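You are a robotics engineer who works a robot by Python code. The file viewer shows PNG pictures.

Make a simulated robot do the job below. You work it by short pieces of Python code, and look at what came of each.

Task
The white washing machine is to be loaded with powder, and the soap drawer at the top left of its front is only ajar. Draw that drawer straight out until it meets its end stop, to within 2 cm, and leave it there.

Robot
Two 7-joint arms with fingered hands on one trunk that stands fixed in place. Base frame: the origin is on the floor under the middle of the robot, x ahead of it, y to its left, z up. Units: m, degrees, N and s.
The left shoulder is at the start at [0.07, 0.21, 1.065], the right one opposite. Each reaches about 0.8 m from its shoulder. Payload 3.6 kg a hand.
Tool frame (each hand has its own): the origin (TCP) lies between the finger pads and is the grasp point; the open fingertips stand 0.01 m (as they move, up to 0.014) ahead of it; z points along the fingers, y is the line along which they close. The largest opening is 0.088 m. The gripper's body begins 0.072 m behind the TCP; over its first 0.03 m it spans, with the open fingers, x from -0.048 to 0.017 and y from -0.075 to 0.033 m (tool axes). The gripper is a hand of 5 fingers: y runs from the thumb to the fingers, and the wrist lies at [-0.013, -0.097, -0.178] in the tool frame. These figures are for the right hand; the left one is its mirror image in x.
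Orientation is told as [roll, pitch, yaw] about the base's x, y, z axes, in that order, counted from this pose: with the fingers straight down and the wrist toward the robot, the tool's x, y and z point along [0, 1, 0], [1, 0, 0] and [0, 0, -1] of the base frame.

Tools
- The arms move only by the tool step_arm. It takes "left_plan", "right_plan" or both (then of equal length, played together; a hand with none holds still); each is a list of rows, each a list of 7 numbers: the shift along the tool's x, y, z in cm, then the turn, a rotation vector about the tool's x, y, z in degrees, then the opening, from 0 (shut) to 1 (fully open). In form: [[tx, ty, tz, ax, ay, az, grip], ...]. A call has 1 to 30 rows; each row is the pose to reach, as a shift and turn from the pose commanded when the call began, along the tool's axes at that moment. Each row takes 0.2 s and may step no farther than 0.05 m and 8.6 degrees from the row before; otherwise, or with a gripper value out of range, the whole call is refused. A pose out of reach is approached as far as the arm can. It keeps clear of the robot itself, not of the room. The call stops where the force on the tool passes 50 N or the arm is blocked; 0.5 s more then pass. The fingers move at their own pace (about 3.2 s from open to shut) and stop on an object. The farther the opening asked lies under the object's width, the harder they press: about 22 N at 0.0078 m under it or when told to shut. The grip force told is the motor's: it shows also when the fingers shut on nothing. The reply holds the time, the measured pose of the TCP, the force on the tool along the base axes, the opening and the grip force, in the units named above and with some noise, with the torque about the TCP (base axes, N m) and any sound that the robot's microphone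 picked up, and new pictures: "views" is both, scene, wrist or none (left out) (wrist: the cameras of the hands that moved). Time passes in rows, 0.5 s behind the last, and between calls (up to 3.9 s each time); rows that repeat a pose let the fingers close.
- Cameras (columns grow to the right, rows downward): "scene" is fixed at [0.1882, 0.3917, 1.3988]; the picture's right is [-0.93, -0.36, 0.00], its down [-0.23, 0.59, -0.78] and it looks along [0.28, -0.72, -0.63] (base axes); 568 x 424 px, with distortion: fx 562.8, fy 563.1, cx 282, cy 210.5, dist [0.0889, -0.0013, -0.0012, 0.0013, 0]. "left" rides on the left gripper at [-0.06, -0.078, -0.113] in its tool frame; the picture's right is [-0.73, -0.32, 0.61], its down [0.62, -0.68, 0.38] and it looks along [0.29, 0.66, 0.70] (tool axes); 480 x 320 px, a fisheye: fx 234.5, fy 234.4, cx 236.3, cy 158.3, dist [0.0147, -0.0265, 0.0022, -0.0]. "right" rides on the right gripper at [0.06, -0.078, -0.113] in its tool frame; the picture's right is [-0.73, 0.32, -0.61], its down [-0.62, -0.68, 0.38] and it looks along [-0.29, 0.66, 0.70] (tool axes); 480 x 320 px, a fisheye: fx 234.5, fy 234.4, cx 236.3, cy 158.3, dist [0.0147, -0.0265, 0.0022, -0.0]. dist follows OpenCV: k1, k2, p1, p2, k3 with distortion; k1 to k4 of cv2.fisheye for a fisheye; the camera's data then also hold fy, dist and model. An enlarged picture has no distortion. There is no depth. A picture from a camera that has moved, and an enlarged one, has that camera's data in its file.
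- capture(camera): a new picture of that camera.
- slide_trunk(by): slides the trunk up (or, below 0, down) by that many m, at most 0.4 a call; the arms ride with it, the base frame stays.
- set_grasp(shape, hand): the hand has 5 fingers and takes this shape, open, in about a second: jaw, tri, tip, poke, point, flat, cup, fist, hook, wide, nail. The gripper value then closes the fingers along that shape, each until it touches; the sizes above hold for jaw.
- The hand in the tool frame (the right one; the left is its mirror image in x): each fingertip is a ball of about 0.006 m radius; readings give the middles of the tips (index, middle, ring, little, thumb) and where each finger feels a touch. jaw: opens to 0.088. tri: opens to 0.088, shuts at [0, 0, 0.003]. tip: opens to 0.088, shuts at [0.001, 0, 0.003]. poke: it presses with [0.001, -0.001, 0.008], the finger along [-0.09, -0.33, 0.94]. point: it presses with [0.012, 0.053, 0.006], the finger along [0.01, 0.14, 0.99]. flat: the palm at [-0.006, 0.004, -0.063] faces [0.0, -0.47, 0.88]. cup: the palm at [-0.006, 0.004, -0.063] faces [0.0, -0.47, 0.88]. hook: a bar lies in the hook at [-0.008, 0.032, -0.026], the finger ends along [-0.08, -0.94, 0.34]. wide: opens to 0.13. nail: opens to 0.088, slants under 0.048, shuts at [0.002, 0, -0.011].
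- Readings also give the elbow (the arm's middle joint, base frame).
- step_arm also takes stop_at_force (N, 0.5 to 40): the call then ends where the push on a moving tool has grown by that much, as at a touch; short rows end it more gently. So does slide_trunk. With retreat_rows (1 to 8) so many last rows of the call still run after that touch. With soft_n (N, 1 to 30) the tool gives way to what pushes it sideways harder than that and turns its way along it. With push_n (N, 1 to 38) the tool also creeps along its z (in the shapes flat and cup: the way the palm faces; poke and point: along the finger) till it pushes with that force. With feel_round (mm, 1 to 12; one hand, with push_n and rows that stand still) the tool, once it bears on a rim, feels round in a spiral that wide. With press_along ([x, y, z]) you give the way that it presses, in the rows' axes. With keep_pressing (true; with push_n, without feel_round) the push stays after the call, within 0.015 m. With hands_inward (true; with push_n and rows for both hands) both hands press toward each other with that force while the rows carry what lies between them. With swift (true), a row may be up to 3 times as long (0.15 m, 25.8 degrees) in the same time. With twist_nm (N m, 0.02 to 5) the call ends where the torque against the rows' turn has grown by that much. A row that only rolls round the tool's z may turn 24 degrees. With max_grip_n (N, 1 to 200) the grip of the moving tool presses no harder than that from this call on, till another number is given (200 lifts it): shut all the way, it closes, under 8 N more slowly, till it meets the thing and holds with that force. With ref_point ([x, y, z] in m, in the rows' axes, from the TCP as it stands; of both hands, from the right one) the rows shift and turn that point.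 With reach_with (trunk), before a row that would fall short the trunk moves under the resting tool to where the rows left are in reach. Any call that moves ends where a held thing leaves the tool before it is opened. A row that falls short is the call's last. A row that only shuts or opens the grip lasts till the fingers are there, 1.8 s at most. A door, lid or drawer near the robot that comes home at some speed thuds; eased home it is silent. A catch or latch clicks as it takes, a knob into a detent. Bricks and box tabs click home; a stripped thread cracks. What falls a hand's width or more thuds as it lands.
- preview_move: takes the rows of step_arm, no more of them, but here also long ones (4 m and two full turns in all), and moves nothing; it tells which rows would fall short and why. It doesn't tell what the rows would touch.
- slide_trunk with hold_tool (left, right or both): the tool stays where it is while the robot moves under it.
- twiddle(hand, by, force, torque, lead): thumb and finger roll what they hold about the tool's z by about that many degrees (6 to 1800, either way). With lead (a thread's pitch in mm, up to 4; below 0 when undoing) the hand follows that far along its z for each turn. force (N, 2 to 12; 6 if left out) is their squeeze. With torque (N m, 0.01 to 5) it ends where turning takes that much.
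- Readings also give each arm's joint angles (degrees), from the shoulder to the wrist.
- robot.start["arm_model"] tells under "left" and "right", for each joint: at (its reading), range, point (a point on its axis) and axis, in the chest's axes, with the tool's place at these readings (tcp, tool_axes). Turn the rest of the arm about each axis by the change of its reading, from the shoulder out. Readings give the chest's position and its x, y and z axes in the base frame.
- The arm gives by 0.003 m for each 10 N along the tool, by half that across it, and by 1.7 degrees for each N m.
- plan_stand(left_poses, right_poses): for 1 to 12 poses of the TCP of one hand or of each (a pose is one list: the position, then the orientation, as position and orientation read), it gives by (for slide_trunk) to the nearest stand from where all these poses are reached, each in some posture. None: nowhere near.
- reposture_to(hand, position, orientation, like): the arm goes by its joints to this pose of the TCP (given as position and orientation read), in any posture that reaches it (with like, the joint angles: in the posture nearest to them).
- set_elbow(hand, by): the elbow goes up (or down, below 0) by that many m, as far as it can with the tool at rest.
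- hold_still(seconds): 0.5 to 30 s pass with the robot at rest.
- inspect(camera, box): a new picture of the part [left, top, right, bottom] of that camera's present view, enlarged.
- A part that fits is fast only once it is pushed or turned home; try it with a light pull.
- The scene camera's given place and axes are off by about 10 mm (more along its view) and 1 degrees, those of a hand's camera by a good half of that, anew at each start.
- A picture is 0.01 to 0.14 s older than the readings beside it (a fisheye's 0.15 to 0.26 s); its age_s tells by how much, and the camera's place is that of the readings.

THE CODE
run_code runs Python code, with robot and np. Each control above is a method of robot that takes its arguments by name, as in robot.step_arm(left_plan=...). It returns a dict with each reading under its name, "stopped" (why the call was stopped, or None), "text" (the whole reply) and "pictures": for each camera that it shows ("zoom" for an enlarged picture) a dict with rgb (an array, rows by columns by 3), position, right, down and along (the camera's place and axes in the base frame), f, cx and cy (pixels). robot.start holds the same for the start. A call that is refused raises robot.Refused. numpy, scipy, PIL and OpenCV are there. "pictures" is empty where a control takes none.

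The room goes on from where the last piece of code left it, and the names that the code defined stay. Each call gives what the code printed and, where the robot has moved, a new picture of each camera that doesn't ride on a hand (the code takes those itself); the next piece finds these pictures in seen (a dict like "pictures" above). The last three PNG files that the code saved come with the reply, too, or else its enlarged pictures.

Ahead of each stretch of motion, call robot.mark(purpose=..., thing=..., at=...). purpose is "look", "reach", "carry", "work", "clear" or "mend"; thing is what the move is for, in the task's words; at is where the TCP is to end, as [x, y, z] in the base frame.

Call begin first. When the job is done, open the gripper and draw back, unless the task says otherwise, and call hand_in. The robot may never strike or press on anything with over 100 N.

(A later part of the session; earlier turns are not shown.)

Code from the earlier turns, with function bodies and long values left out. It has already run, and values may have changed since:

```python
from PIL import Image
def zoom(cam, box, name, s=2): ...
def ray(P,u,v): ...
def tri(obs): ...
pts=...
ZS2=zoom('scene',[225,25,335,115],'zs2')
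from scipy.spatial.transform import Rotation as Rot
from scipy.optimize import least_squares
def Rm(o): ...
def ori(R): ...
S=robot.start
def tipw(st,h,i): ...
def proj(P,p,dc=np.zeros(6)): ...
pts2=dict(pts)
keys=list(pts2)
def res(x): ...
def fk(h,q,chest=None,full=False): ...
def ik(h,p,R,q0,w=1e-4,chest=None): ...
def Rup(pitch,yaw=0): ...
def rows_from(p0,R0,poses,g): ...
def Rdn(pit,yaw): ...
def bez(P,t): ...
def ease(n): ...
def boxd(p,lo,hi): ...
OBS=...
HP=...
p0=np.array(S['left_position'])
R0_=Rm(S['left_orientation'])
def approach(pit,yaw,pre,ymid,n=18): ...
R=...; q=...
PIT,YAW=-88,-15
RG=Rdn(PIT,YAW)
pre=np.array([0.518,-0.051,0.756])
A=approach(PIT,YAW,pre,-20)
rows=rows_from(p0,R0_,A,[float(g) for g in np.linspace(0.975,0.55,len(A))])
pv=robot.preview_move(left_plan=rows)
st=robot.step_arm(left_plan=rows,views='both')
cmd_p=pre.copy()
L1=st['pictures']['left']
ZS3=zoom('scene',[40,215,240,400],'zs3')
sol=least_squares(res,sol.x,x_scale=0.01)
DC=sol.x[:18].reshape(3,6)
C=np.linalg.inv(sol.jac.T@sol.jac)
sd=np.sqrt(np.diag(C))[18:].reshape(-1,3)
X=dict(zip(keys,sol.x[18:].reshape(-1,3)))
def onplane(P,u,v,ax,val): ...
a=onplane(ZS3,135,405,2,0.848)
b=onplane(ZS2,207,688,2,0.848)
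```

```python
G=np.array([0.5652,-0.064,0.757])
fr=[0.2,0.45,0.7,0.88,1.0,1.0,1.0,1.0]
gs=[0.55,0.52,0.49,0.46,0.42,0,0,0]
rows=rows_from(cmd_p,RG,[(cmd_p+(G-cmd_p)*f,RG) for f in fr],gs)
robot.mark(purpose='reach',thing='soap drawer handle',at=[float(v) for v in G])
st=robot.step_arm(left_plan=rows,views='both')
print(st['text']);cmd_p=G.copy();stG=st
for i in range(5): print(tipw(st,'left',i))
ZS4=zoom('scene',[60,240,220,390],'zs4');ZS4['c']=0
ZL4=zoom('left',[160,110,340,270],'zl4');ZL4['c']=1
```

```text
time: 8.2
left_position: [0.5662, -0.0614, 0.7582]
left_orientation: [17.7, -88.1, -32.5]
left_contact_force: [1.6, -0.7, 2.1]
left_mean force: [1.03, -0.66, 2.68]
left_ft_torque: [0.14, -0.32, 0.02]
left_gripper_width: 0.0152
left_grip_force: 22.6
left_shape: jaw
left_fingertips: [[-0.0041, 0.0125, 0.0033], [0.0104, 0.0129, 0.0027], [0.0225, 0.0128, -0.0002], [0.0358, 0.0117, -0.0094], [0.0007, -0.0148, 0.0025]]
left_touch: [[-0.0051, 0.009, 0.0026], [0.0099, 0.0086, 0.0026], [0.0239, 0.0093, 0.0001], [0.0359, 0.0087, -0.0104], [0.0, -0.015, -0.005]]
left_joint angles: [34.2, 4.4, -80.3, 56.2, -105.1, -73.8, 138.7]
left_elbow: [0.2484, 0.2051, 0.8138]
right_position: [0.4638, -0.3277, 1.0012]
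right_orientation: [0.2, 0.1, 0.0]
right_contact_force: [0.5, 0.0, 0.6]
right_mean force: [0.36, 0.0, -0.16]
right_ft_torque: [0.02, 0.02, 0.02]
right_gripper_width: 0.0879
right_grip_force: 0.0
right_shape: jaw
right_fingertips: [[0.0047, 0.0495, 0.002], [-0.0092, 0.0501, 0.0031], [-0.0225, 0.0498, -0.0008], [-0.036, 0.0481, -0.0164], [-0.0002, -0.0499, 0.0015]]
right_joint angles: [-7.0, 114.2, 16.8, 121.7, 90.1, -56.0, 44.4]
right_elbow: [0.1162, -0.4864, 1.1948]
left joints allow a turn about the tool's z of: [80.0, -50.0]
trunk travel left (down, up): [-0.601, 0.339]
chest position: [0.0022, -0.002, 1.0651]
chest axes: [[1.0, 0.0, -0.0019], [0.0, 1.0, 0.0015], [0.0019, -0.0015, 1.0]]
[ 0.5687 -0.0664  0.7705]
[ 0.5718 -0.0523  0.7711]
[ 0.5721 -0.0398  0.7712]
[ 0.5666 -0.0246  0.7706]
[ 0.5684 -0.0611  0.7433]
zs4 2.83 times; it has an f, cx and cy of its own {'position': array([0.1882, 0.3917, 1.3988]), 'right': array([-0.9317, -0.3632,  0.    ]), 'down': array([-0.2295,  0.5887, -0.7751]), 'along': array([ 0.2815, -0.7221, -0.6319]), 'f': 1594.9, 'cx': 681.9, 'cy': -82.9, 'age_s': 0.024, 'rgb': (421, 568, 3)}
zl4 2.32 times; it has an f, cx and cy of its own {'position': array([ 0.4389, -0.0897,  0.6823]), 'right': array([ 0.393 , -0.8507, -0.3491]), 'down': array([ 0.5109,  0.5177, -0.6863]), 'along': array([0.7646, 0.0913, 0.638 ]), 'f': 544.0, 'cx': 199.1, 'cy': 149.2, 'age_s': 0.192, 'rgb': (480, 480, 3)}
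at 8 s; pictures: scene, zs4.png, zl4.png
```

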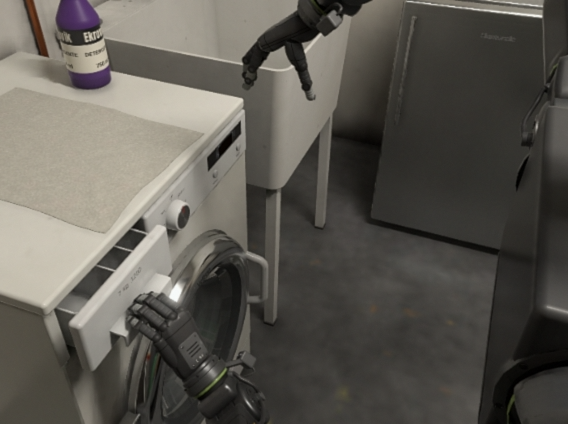

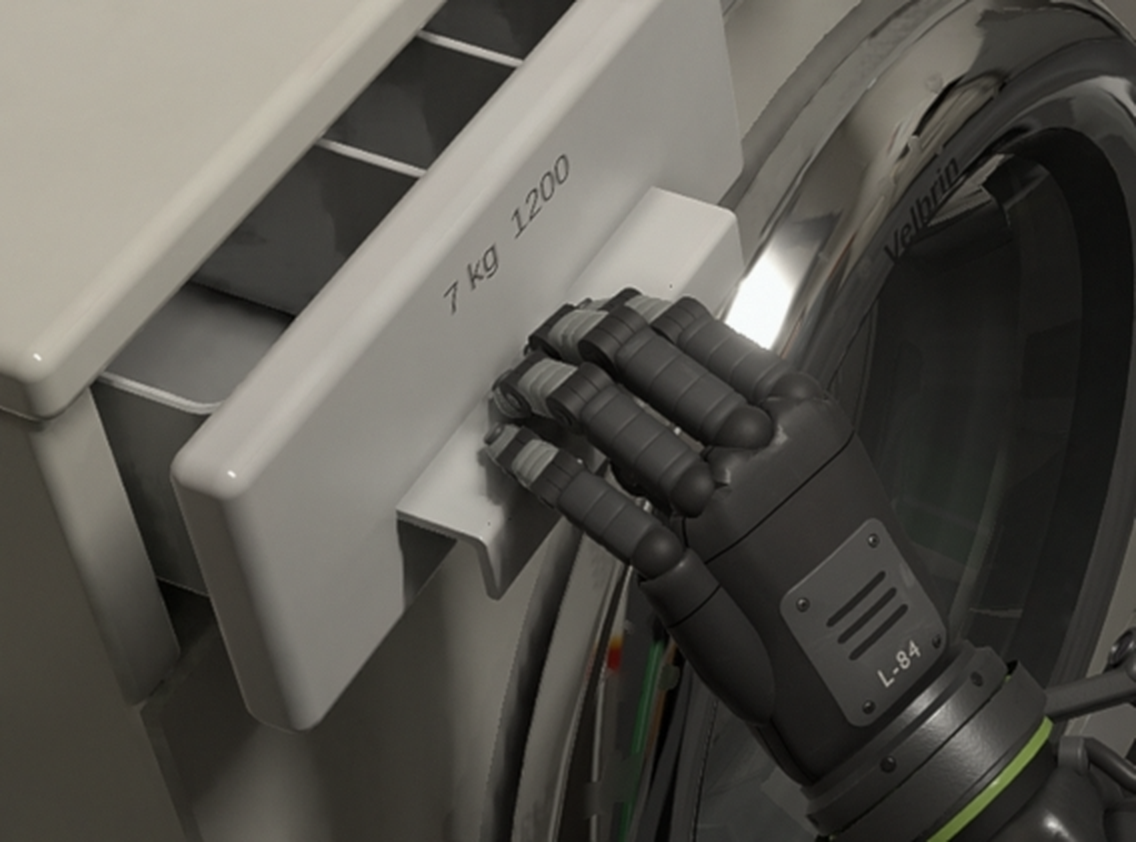

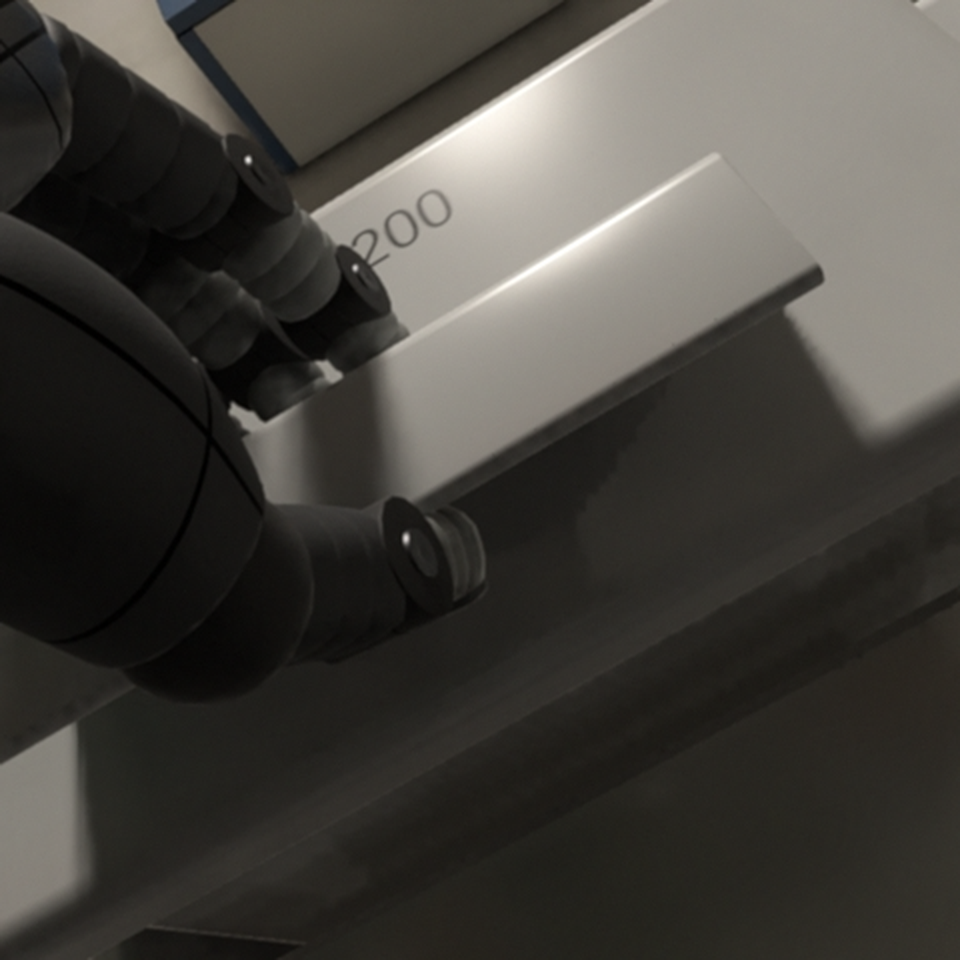

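```python
rows=rows_from(cmd_p,RG,[(cmd_p+np.array([-0.004*(i+1),0,0]),RG) for i in range(30)],0.0)
pv=robot.preview_move(left_plan=rows);print(pv['text'])
assert pv['text'].startswith('every row')
robot.mark(purpose='work',thing='soap drawer',at=[float(cmd_p[0]-0.12),-0.064,0.757])
st=robot.step_arm(left_plan=rows,stop_at_force=14,views='both')
print(st['stopped']);print(st['text'])
ZS5=zoom('scene',[30,200,330,424],'zs5');ZS5['c']=0
ZL5=zoom('left',[160,110,340,270],'zl5');ZL5['c']=1
Image.fromarray(st['pictures']['left']['rgb']).resize((1200,800),Image.LANCZOS).save('l.png')
```

```text
every row is in reach
left fingertips at the last pose, as now bent (base frame): [[0.448, -0.069, 0.768], [0.452, -0.054, 0.769], [0.452, -0.041, 0.77], [0.446, -0.026, 0.769], [0.447, -0.063, 0.741]]
None
time: 14.8
left_position: [0.4449, -0.0627, 0.758]
left_orientation: [15.5, -88.4, -30.1]
left_contact_force: [1.0, 2.4, 6.1]
left_ft_torque: [0.15, -0.31, 0.02]
left_gripper_width: 0.0144
left_grip_force: 21.9
left_shape: jaw
left_fingertips: [[-0.0052, 0.0132, 0.0028], [0.0092, 0.0129, 0.0041], [0.0225, 0.0128, -0.0002], [0.0358, 0.0117, -0.0094], [0.0007, -0.0148, 0.0025]]
left_touch: [[-0.005, 0.0101, 0.0028], [0.0095, 0.0093, 0.0042], [0.0225, 0.0089, -0.0003], [0.0363, 0.0093, -0.0102], [0.0, -0.0155, -0.0048]]
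left_joint angles: [15.6, 11.6, -73.5, 79.6, -118.1, -71.8, 126.1]
left_elbow: [0.1613, 0.2419, 0.7724]
right_position: [0.4636, -0.3275, 1.0014]
right_orientation: [0.2, 0.1, 0.0]
right_contact_force: [1.1, 0.6, -0.2]
right_ft_torque: [0.02, 0.03, -0.02]
right_gripper_width: 0.0879
right_grip_force: 0.1
right_shape: jaw
right_fingertips: [[0.0047, 0.0495, 0.002], [-0.0092, 0.0501, 0.0031], [-0.0225, 0.0498, -0.0008], [-0.036, 0.0481, -0.0164], [-0.0002, -0.0499, 0.0015]]
right_joint angles: [-7.1, 114.2, 16.9, 121.5, 90.2, -56.0, 44.2]
right_elbow: [0.1162, -0.4864, 1.1948]
left joints allow a turn about the tool's z of: [80.0, -70.0]
trunk travel left (down, up): [-0.601, 0.339]
chest position: [0.0018, -0.0014, 1.0656]
chest axes: [[1.0, 0.0, -0.0011], [0.0, 1.0, 0.0009], [0.0011, -0.0009, 1.0]]
zs5 1.90 times; it has an f, cx and cy of its own {'position': array([0.1882, 0.3917, 1.3988]), 'right': array([-0.9317, -0.3632,  0.    ]), 'down': array([-0.2295,  0.5887, -0.7751]), 'along': array([ 0.2815, -0.7221, -0.6319]), 'f': 1071.0, 'cx': 474.4, 'cy': 19.8, 'age_s': 0.05, 'rgb': (421, 568, 3)}
zl5 2.32 times; it has an f, cx and cy of its own {'position': array([ 0.318 , -0.0905,  0.6806]), 'right': array([ 0.3959, -0.8526, -0.341 ]), 'down': array([ 0.5142,  0.5135, -0.687 ]), 'along': array([0.7608, 0.0966, 0.6417]), 'f': 544.0, 'cx': 199.1, 'cy': 149.2, 'age_s': 0.218, 'rgb': (480, 480, 3)}
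at 15 s; pictures: scene, zs5.png, zl5.png, l.png
```

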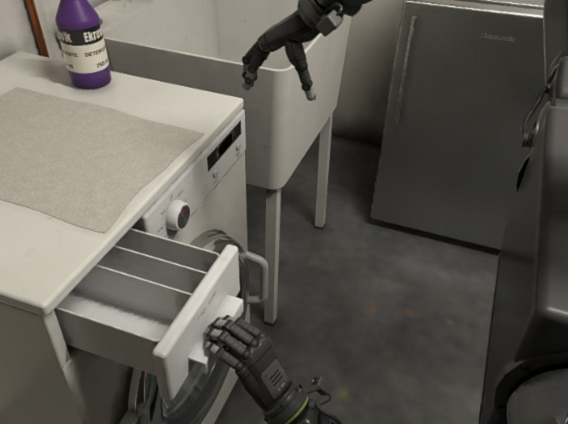

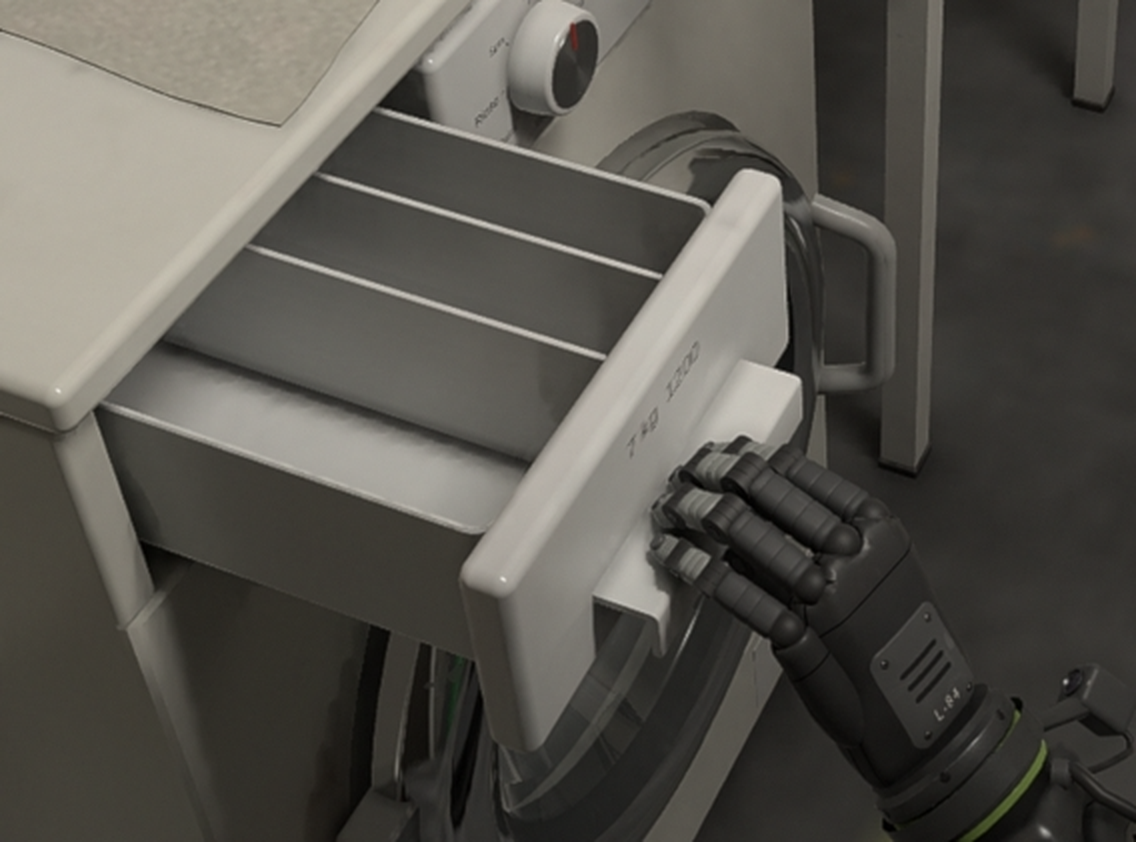

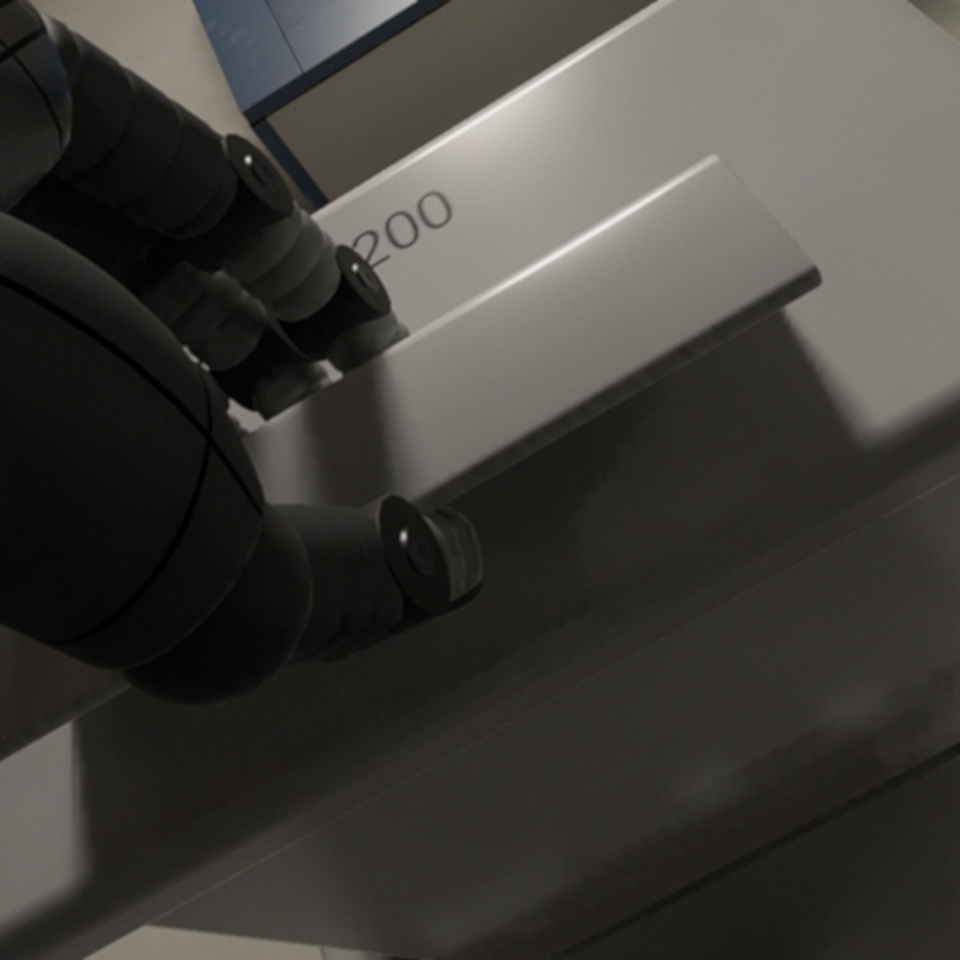

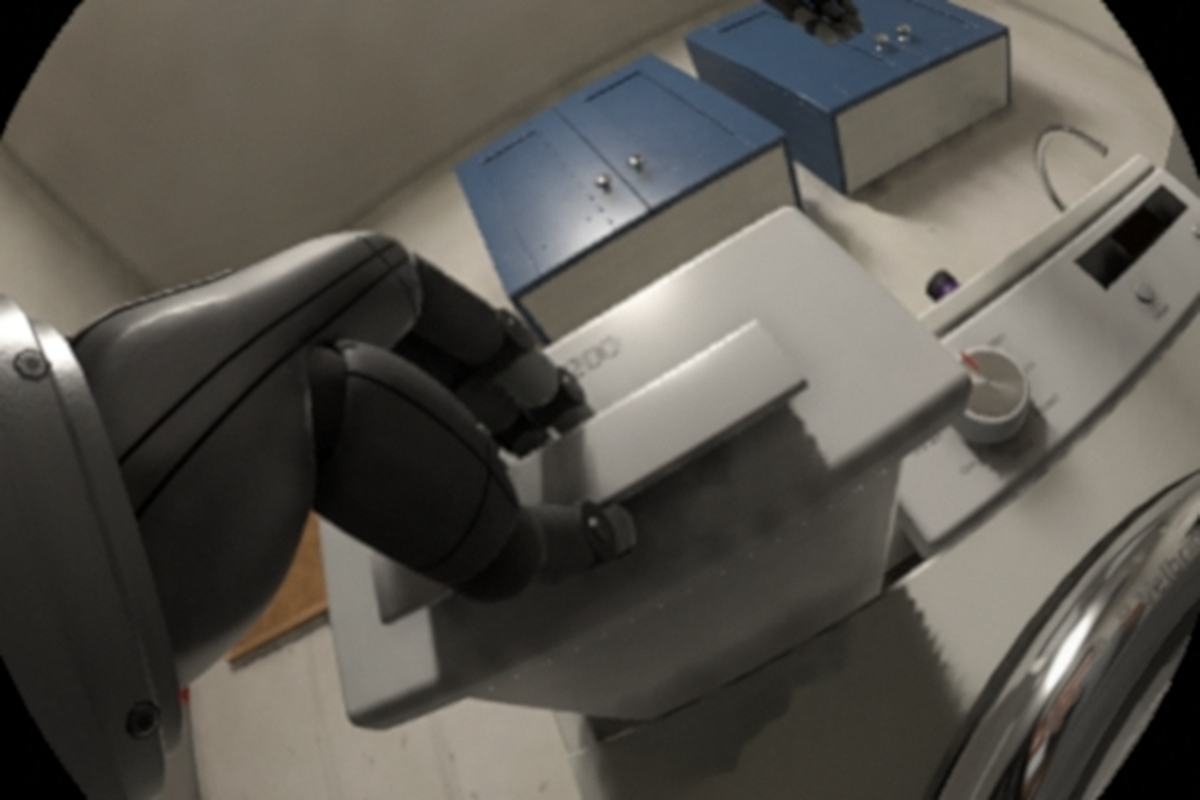

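```python
cmd_p=cmd_p+np.array([-0.12,0,0])
rows=rows_from(cmd_p,RG,[(cmd_p+np.array([-0.003*(i+1),0.0003,0.0006]),RG) for i in range(30)],0.0)
pv=robot.preview_move(left_plan=rows);print(pv['text'])
assert pv['text'].startswith('every row')
robot.mark(purpose='work',thing='soap drawer',at=[float(cmd_p[0]-0.09),-0.064,0.757])
st=robot.step_arm(left_plan=rows,stop_at_force=11,views='both')
print(st['stopped']);print(st['text'])
ZS6=zoom('scene',[30,200,330,424],'zs6');ZS6['c']=0
ZL6=zoom('left',[160,110,340,270],'zl6');ZL6['c']=1
R6=robot.capture(camera='right')['pictures']['right']
Image.fromarray(R6['rgb']).resize((1200,800),Image.LANCZOS).save('r.png')
```

```text
every row is in reach
left fingertips at the last pose, as now bent (base frame): [[0.358, -0.069, 0.77], [0.362, -0.055, 0.77], [0.362, -0.041, 0.77], [0.356, -0.026, 0.769], [0.357, -0.063, 0.742]]
stopped in row 17 (left hand): the force on the tool changed by as much as was asked; the commanded pose now lies on the row's line, as far along as the tool got
time: 18.7
left_position: [0.4054, -0.0622, 0.7573]
left_orientation: [28.5, -88.4, -43.2]
left_contact_force: [4.3, 1.0, -0.4]
left_ft_torque: [0.1, -0.26, -0.02]
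left_gripper_width: 0.0147
left_grip_force: 22.2
left_shape: jaw
left_fingertips: [[-0.0048, 0.0123, 0.003], [0.0097, 0.0131, 0.0019], [0.0238, 0.0136, 0.0003], [0.0358, 0.0117, -0.0094], [0.0001, -0.016, 0.0016]]
left_touch: [[-0.0048, 0.0087, 0.0038], [0.0099, 0.0087, 0.0039], [0.0239, 0.0087, -0.0001], [0.0366, 0.0079, -0.0096], [-0.0013, -0.0153, -0.0049]]
left_joint angles: [7.9, 12.5, -70.1, 85.0, -125.0, -69.7, 124.5]
left_elbow: [0.1198, 0.2437, 0.7617]
right_position: [0.4636, -0.3276, 1.0012]
right_orientation: [0.2, 0.1, 0.0]
right_contact_force: [0.7, 0.3, 0.3]
right_ft_torque: [0.0, 0.01, 0.01]
right_gripper_width: 0.0879
right_grip_force: 0.0
right_shape: jaw
right_fingertips: [[0.0047, 0.0495, 0.002], [-0.0092, 0.0501, 0.0031], [-0.0225, 0.0498, -0.0008], [-0.036, 0.0481, -0.0164], [-0.0002, -0.0499, 0.0015]]
right_joint angles: [-6.8, 114.1, 16.8, 121.6, 90.2, -56.1, 44.2]
right_elbow: [0.1148, -0.4866, 1.1922]
left joints allow a turn about the tool's z of: [120.0, -70.0]
trunk travel left (down, up): [-0.601, 0.339]
chest position: [0.0009, -0.002, 1.0643]
chest axes: [[1.0, 0.0, -0.0021], [0.0, 1.0, 0.0013], [0.0021, -0.0013, 1.0]]
stopped in row 17 (left hand): the force on the tool changed by as much as was asked; the commanded pose now lies on the row's line, as far along as the tool got
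zs6 1.90 times; it has an f, cx and cy of its own {'position': array([0.1882, 0.3917, 1.3988]), 'right': array([-0.9317, -0.3632,  0.    ]), 'down': array([-0.2295,  0.5887, -0.7751]), 'along': array([ 0.2815, -0.7221, -0.6319]), 'f': 1071.0, 'cx': 474.4, 'cy': 19.8, 'age_s': 0.048, 'rgb': (421, 568, 3)}
zl6 2.32 times; it has an f, cx and cy of its own {'position': array([ 0.2802, -0.0901,  0.6809]), 'right': array([ 0.3954, -0.85  , -0.3483]), 'down': array([ 0.5149,  0.5191, -0.6823]), 'along': array([0.7606, 0.0904, 0.6429]), 'f': 544.0, 'cx': 199.1, 'cy': 149.2, 'age_s': 0.216, 'rgb': (480, 480, 3)}
at 19 s; pictures: scene, zs6.png, zl6.png, r.png
```

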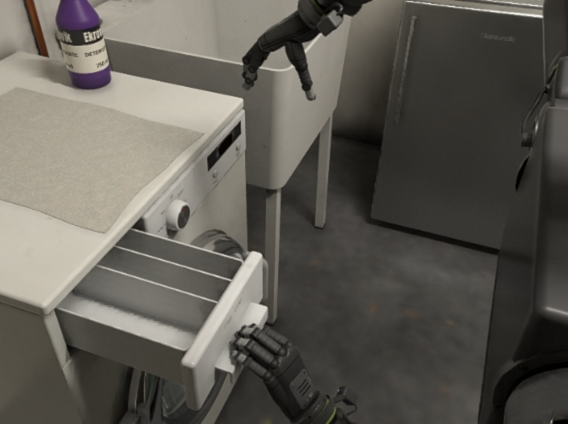

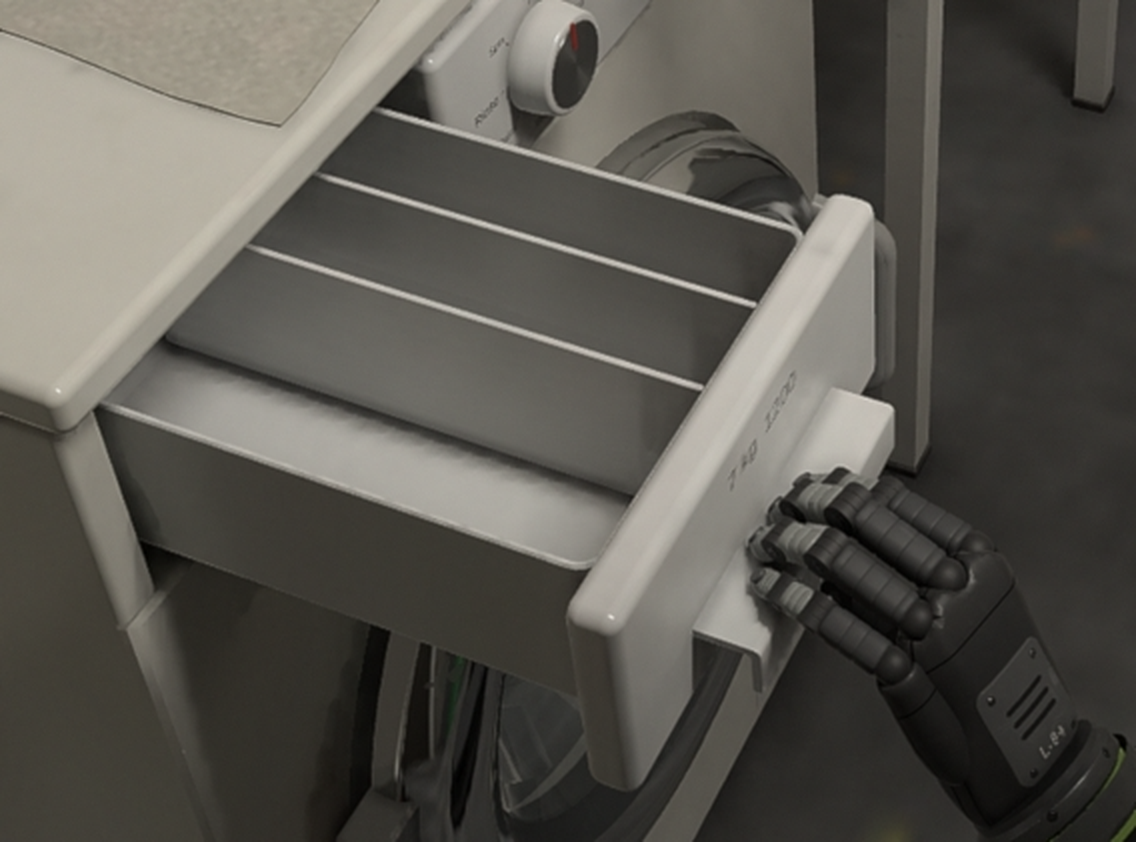

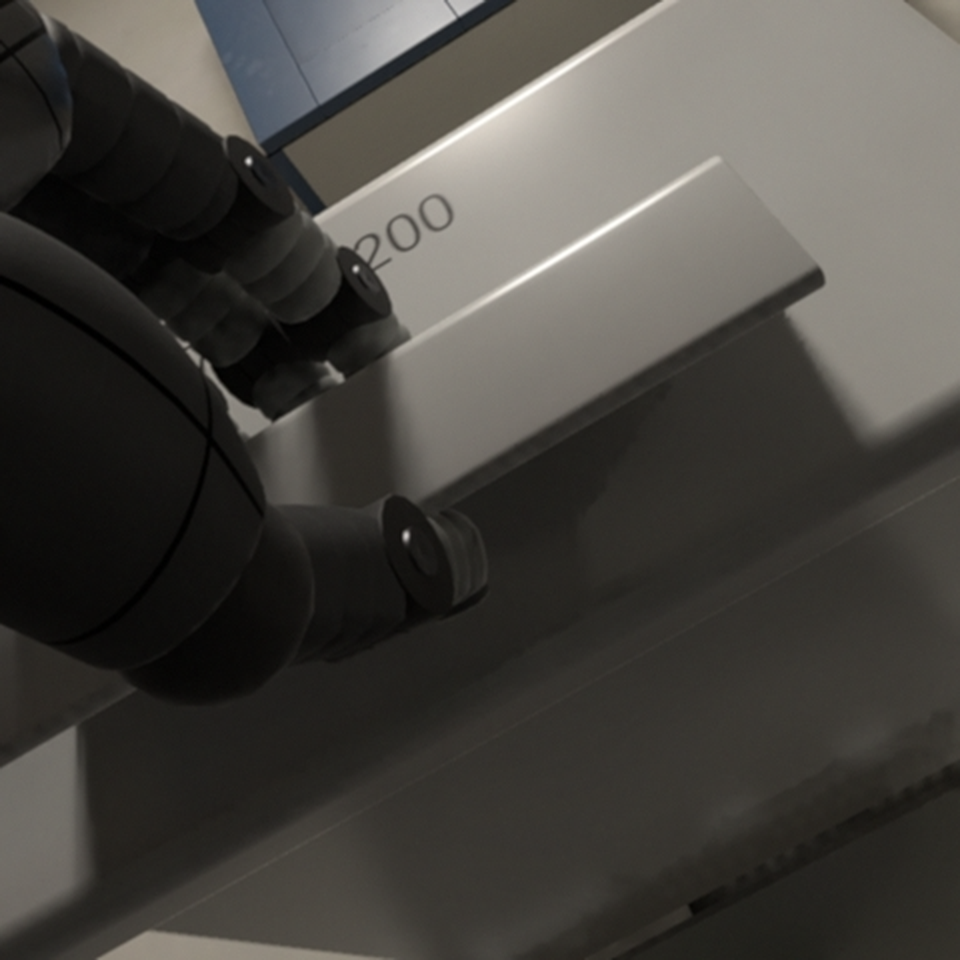

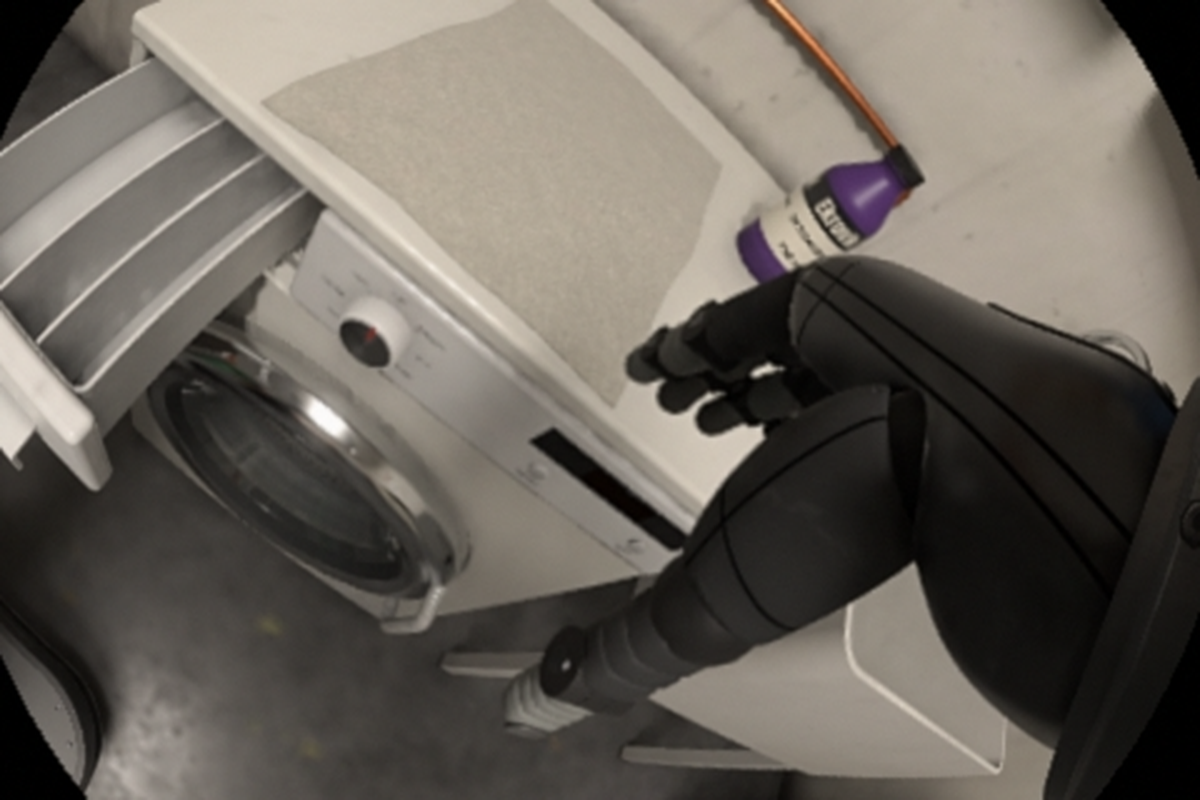

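```python
print(onplane(ZS6,694,631,2,0.7675), onplane(ZS5,594,596,2,0.7675))
d=onplane(ZS6,700,388,2,0.81);print(d, onplane(ZS6,247,245,2,0.81))
print(onplane(ZS6,168,338,1,d[1]),onplane(ZS6,630,495,1,d[1]))
ZS7=zoom('scene',[45,230,165,340],'zs7');ZS7['c']=0
im=np.clip((ZS7['rgb']/255.)**0.7*255,0,255).astype(np.uint8);Image.fromarray(im).resize((1136,842),Image.LANCZOS).save('zs7.png')
ZL7=zoom('left',[210,170,380,310],'zl7');ZL7['c']=1
im=np.clip((ZL7['rgb']/255.)**0.55*255,0,255).astype(np.uint8);Image.fromarray(im).resize((960,960),Image.LANCZOS).save('zl7.png')
```

```text
[0.4206 0.0008 0.7675] [0.4594 0.0008 0.7675]
[ 0.4489 -0.0663  0.81  ] [ 0.6417 -0.0665  0.81  ]
[ 0.6965 -0.0663  0.737 ] [ 0.4836 -0.0663  0.7349]
zs7 3.86 times; it has an f, cx and cy of its own {'position': array([0.1882, 0.3917, 1.3988]), 'right': array([-0.9317, -0.3632,  0.    ]), 'down': array([-0.2295,  0.5887, -0.7751]), 'along': array([ 0.2815, -0.7221, -0.6319]), 'f': 2171.2, 'cx': 959.0, 'cy': -74.9, 'age_s': 0.048, 'rgb': (421, 568, 3)}
zl7 2.07 times; it has an f, cx and cy of its own {'position': array([ 0.2802, -0.0901,  0.6809]), 'right': array([ 0.3954, -0.85  , -0.3483]), 'down': array([ 0.5149,  0.5191, -0.6823]), 'along': array([0.7606, 0.0904, 0.6429]), 'f': 485.3, 'cx': 63.5, 'cy': 7.8, 'age_s': 0.216, 'rgb': (480, 480, 3)}
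at 19 s; pictures: zs7.png, zl7.png
```

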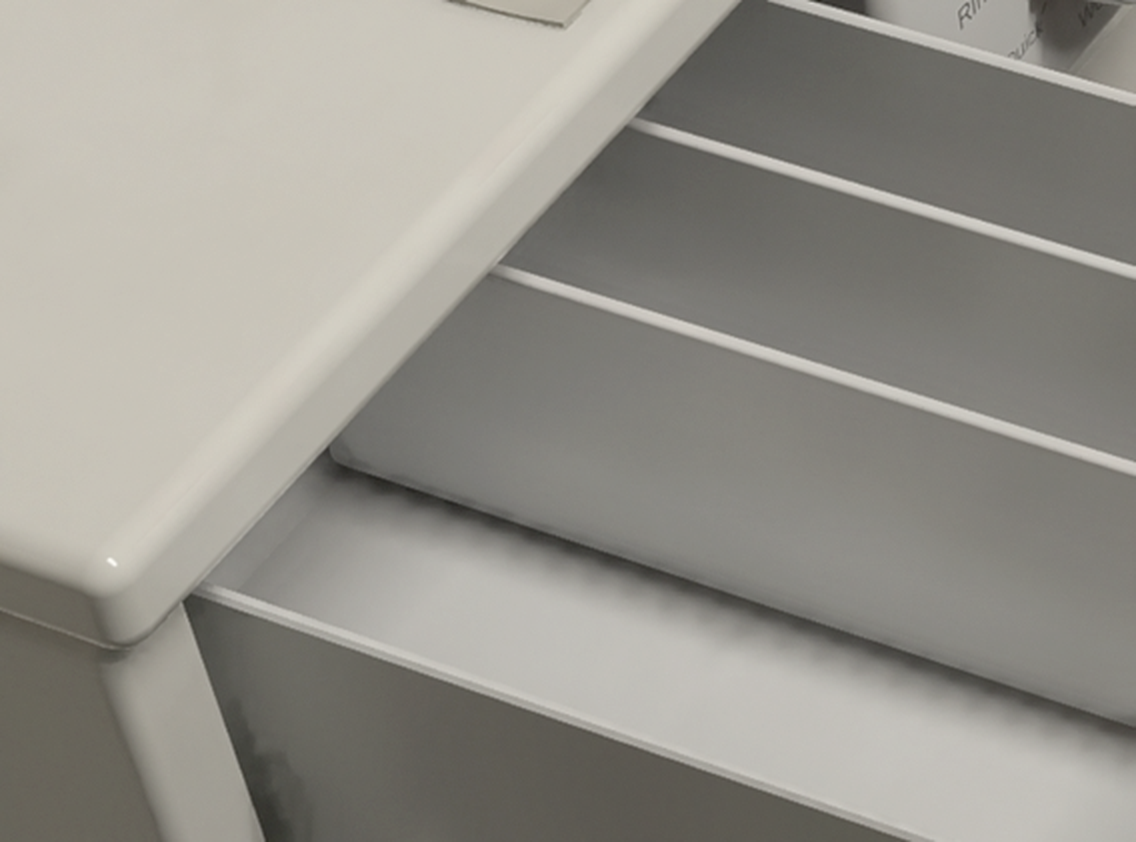

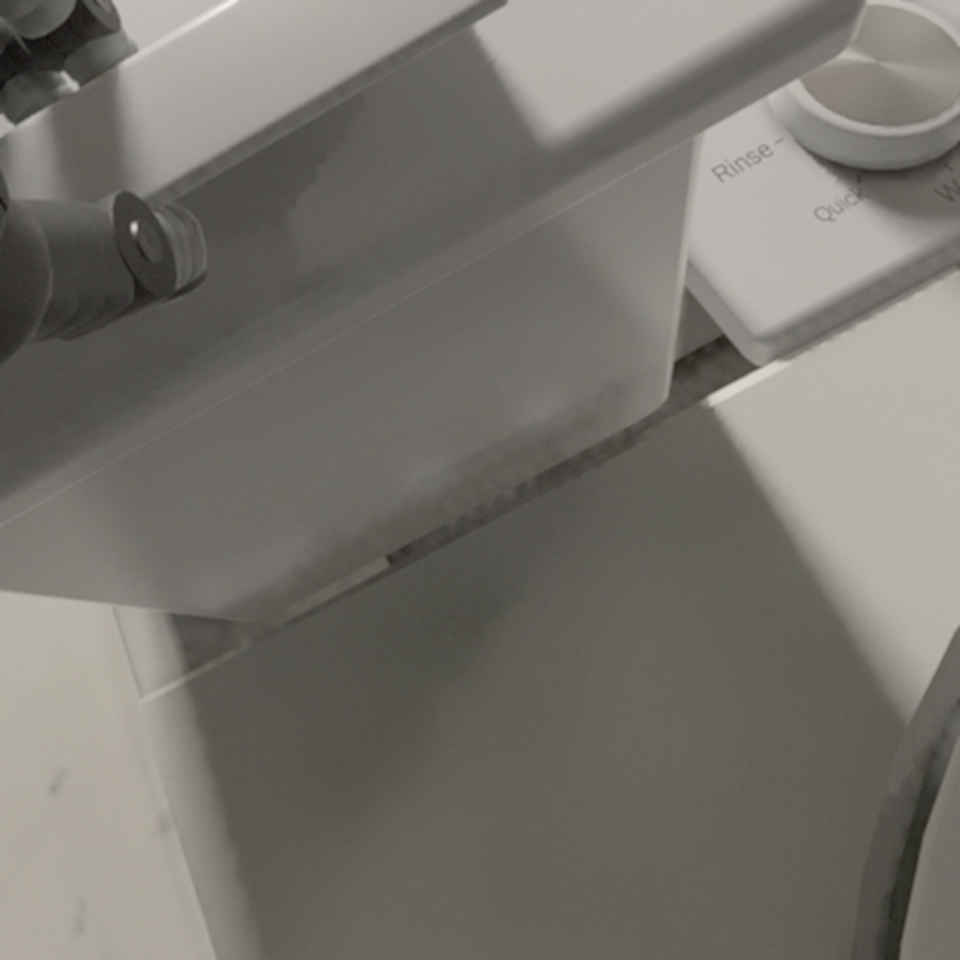

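```python
cmd_p=np.array([0.4045,-0.0637,0.7576])
rows=rows_from(cmd_p,RG,[(cmd_p+np.array([-0.0012*(i+1),0,0]),RG) for i in range(14)],0.0)
robot.mark(purpose='work',thing='soap drawer',at=[0.403,-0.063,0.757])
st=robot.step_arm(left_plan=rows,stop_at_force=16,views='none')
print(st['stopped']);print('\n'.join(l for l in st['text'].split('\n') if not l.startswith('right')))
ZS8=zoom('scene',[30,200,330,424],'zs8');ZS8['c']=0
```

```text
stopped in row 9 (left hand): the force on the tool changed by as much as was asked; the commanded pose now lies on the row's line, as far along as the tool got
time: 21.0
left_position: [0.4052, -0.0625, 0.7585]
left_orientation: [18.3, -88.4, -32.9]
left_contact_force: [5.6, 1.3, 1.0]
left_ft_torque: [0.1, -0.28, 0.04]
left_gripper_width: 0.0136
left_grip_force: 21.7
left_shape: jaw
left_fingertips: [[-0.0048, 0.0123, 0.003], [0.0097, 0.0131, 0.0019], [0.0232, 0.0132, 0.0001], [0.0358, 0.0117, -0.0094], [0.0001, -0.016, 0.0016]]
left_touch: [[-0.0053, 0.0094, 0.0032], [0.0091, 0.0089, 0.0037], [0.0231, 0.0083, -0.0003], [0.0364, 0.0084, -0.0098], [0.0002, -0.0148, -0.0042]]
left_joint angles: [7.9, 12.5, -70.2, 85.0, -124.8, -69.9, 124.5]
left_elbow: [0.1258, 0.2474, 0.7636]
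left joints allow a turn about the tool's z of: [120.0, -70.0]
trunk travel left (down, up): [-0.601, 0.339]
chest position: [0.0009, -0.002, 1.0643]
chest axes: [[1.0, 0.0, -0.0023], [0.0, 1.0, 0.0013], [0.0023, -0.0013, 1.0]]
stopped in row 9 (left hand): the force on the tool changed by as much as was asked; the commanded pose now lies on the row's line, as far along as the tool got
zs8 1.90 times; it has an f, cx and cy of its own {'position': array([0.1882, 0.3917, 1.3988]), 'right': array([-0.9317, -0.3632,  0.    ]), 'down': array([-0.2295,  0.5887, -0.7751]), 'along': array([ 0.2815, -0.7221, -0.6319]), 'f': 1071.0, 'cx': 474.4, 'cy': 19.8, 'age_s': 0.039, 'rgb': (421, 568, 3)}
at 21 s; pictures: scene, zs8.png
```

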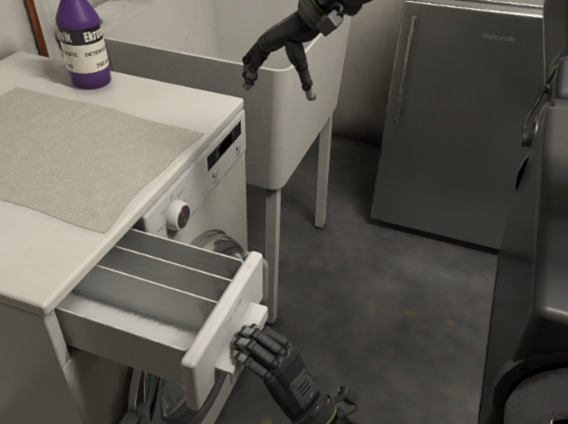

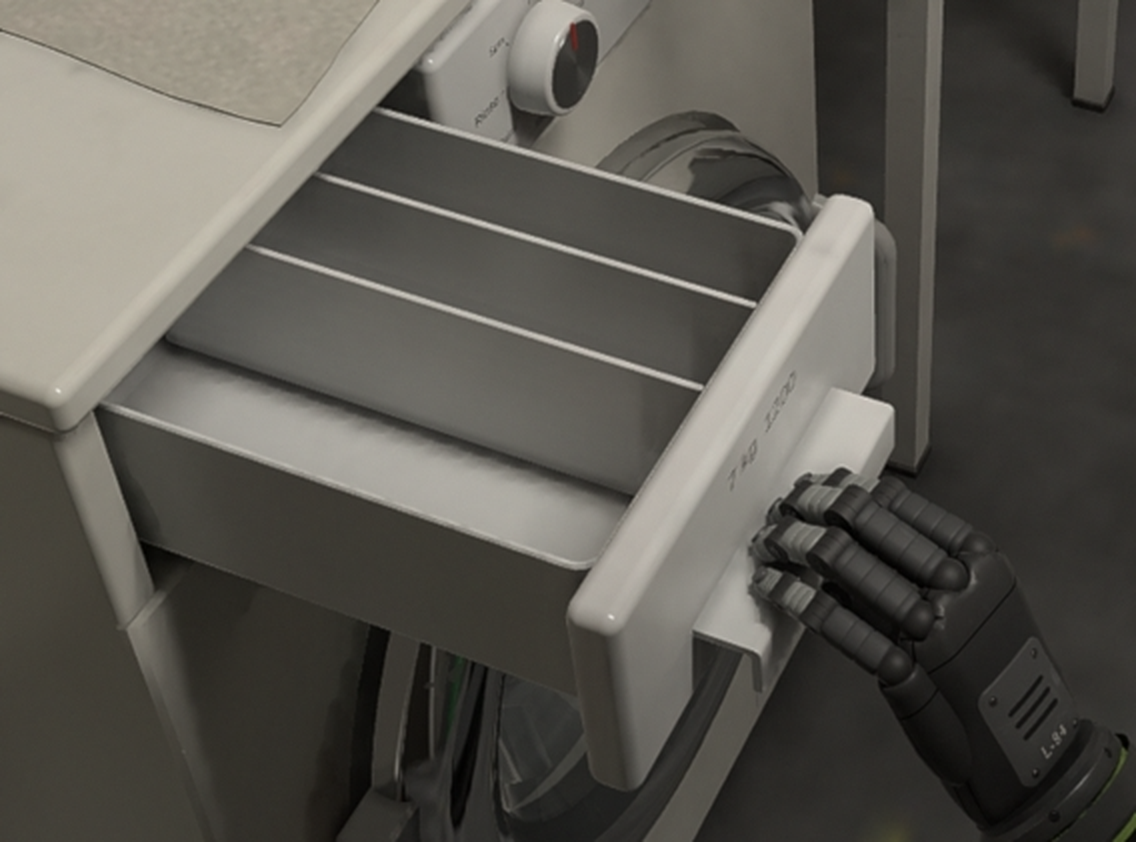

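```python
cmd_p=np.array([0.4038,-0.0637,0.7576])
end=np.array([0.325,0.0,0.76])
ts=ease(7)
poses=[(cmd_p,RG)]+[(bez([cmd_p,cmd_p+np.array([-0.055,0.012,0]),end],t),RG) for t in ts]
gs=[0.5]+[float(min(1,g)) for g in np.linspace(0.58,1.0,7)]
rows=rows_from(cmd_p,RG,poses,gs)
rows[0][:6]=[0.0]*6
pv=robot.preview_move(left_plan=rows);print(pv['text'])
assert pv['text'].startswith('every row')
robot.mark(purpose='clear',thing='soap drawer',at=[float(v) for v in end])
st=robot.step_arm(left_plan=rows,views='both')
print(st['stopped']);print('\n'.join(l for l in st['text'].split('\n') if not l.startswith('right')))
ZS9=zoom('scene',[30,200,330,424],'zs9');ZS9['c']=0
Image.fromarray(st['pictures']['left']['rgb']).resize((1200,800),Image.LANCZOS).save('l.png')
```

```text
every row is in reach
left fingertips at the last pose, as now bent (base frame): [[0.326, -0.005, 0.772], [0.33, 0.009, 0.773], [0.33, 0.023, 0.773], [0.324, 0.038, 0.772], [0.325, 0.0, 0.744]]
None
time: 25.0
left_position: [0.3248, 0.0019, 0.7596]
left_orientation: [-1.6, -87.8, -13.2]
left_contact_force: [0.2, -1.0, 0.3]
left_ft_torque: [0.02, 0.0, 0.01]
left_gripper_width: 0.082
left_grip_force: 0.0
left_shape: jaw
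left_fingertips: [[-0.0051, 0.048, 0.0035], [0.0093, 0.0501, 0.0029], [0.0229, 0.0502, 0.0001], [0.0363, 0.0477, -0.0156], [-0.0002, -0.0507, 0.0006]]
left_joint angles: [-5.7, 24.8, -67.8, 99.8, -131.7, -71.9, 124.7]
left_elbow: [0.051, 0.3149, 0.7727]
left joints allow a turn about the tool's z of: [130.0, -80.0]
trunk travel left (down, up): [-0.601, 0.339]
chest position: [0.0008, -0.0001, 1.0657]
chest axes: [[1.0, 0.0, -0.0012], [0.0, 1.0, 0.001], [0.0012, -0.001, 1.0]]
zs9 1.90 times; it has an f, cx and cy of its own {'position': array([0.1882, 0.3917, 1.3988]), 'right': array([-0.9317, -0.3632,  0.    ]), 'down': array([-0.2295,  0.5887, -0.7751]), 'along': array([ 0.2815, -0.7221, -0.6319]), 'f': 1071.0, 'cx': 474.4, 'cy': 19.8, 'age_s': 0.048, 'rgb': (421, 568, 3)}
at 25 s; pictures: scene, zs9.png, l.png
```

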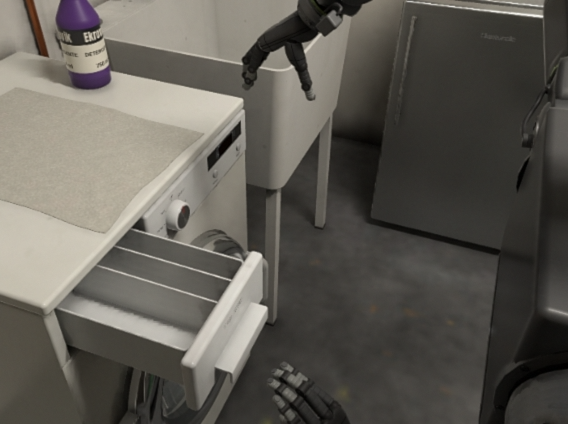

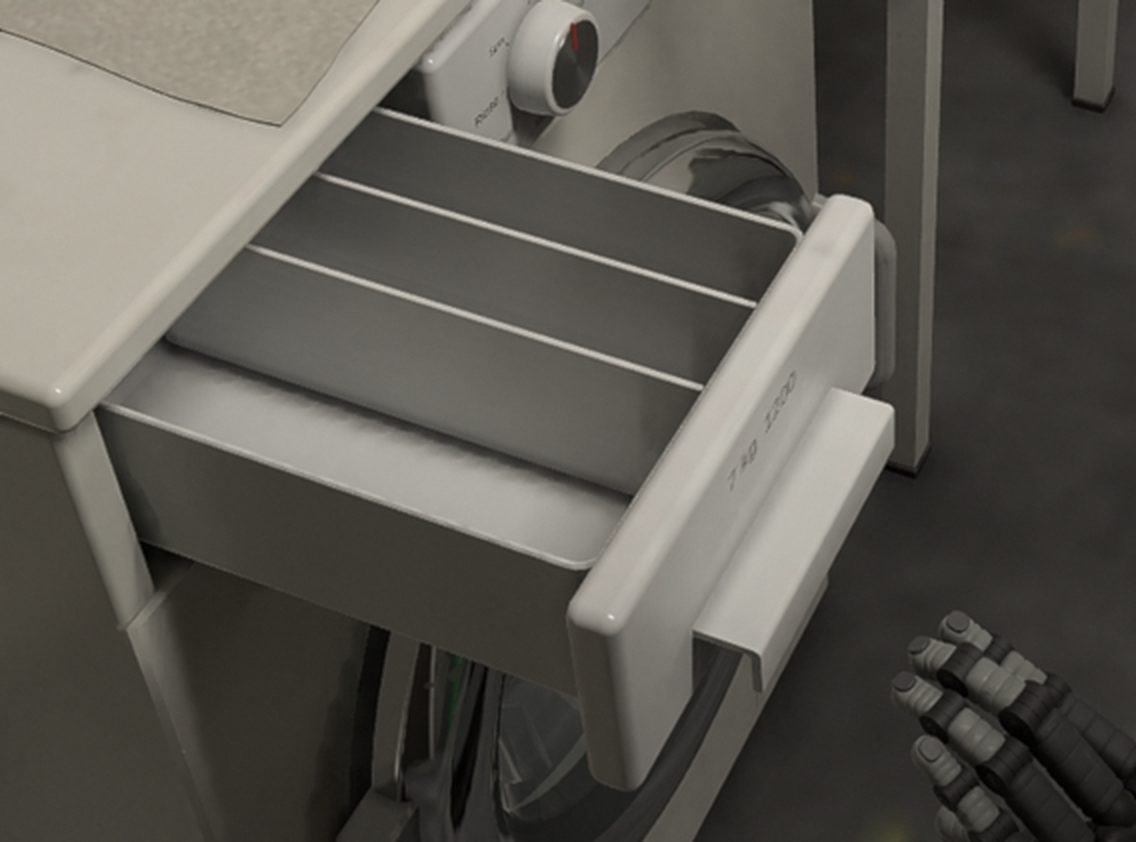

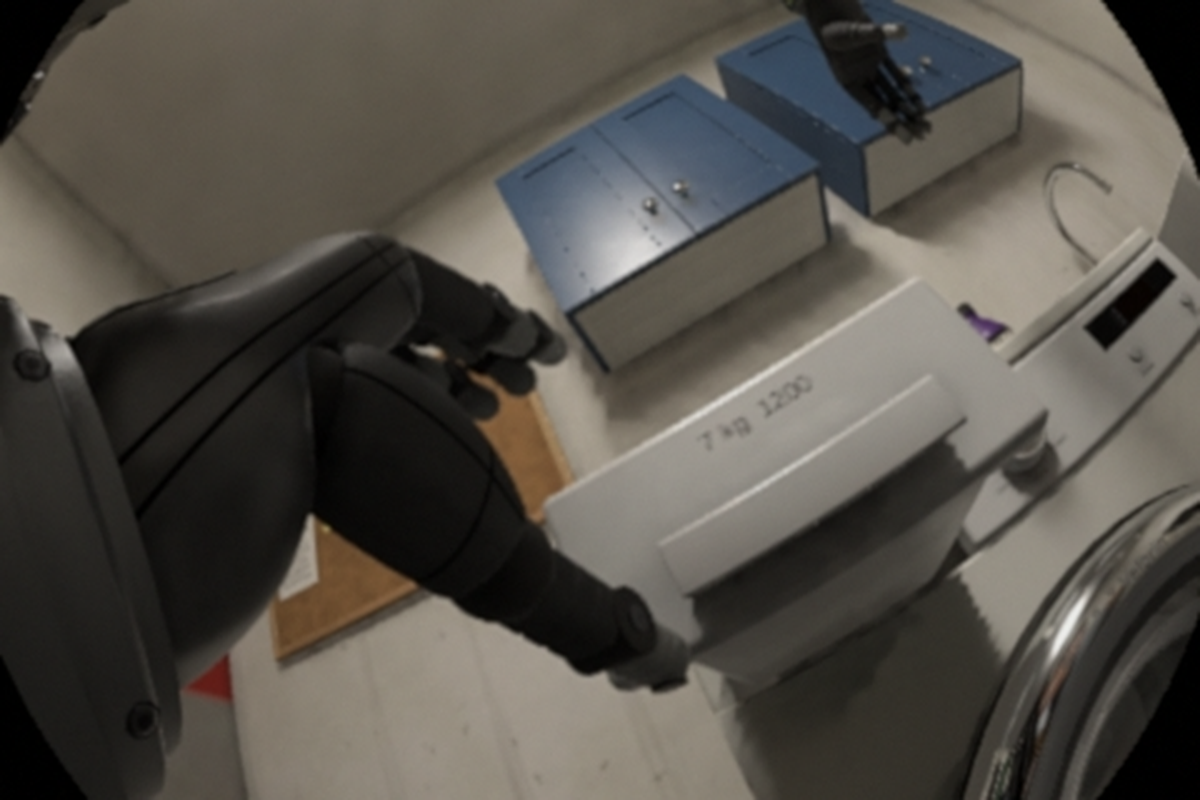

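Request:
hand_in()

```text
Handed in.
```

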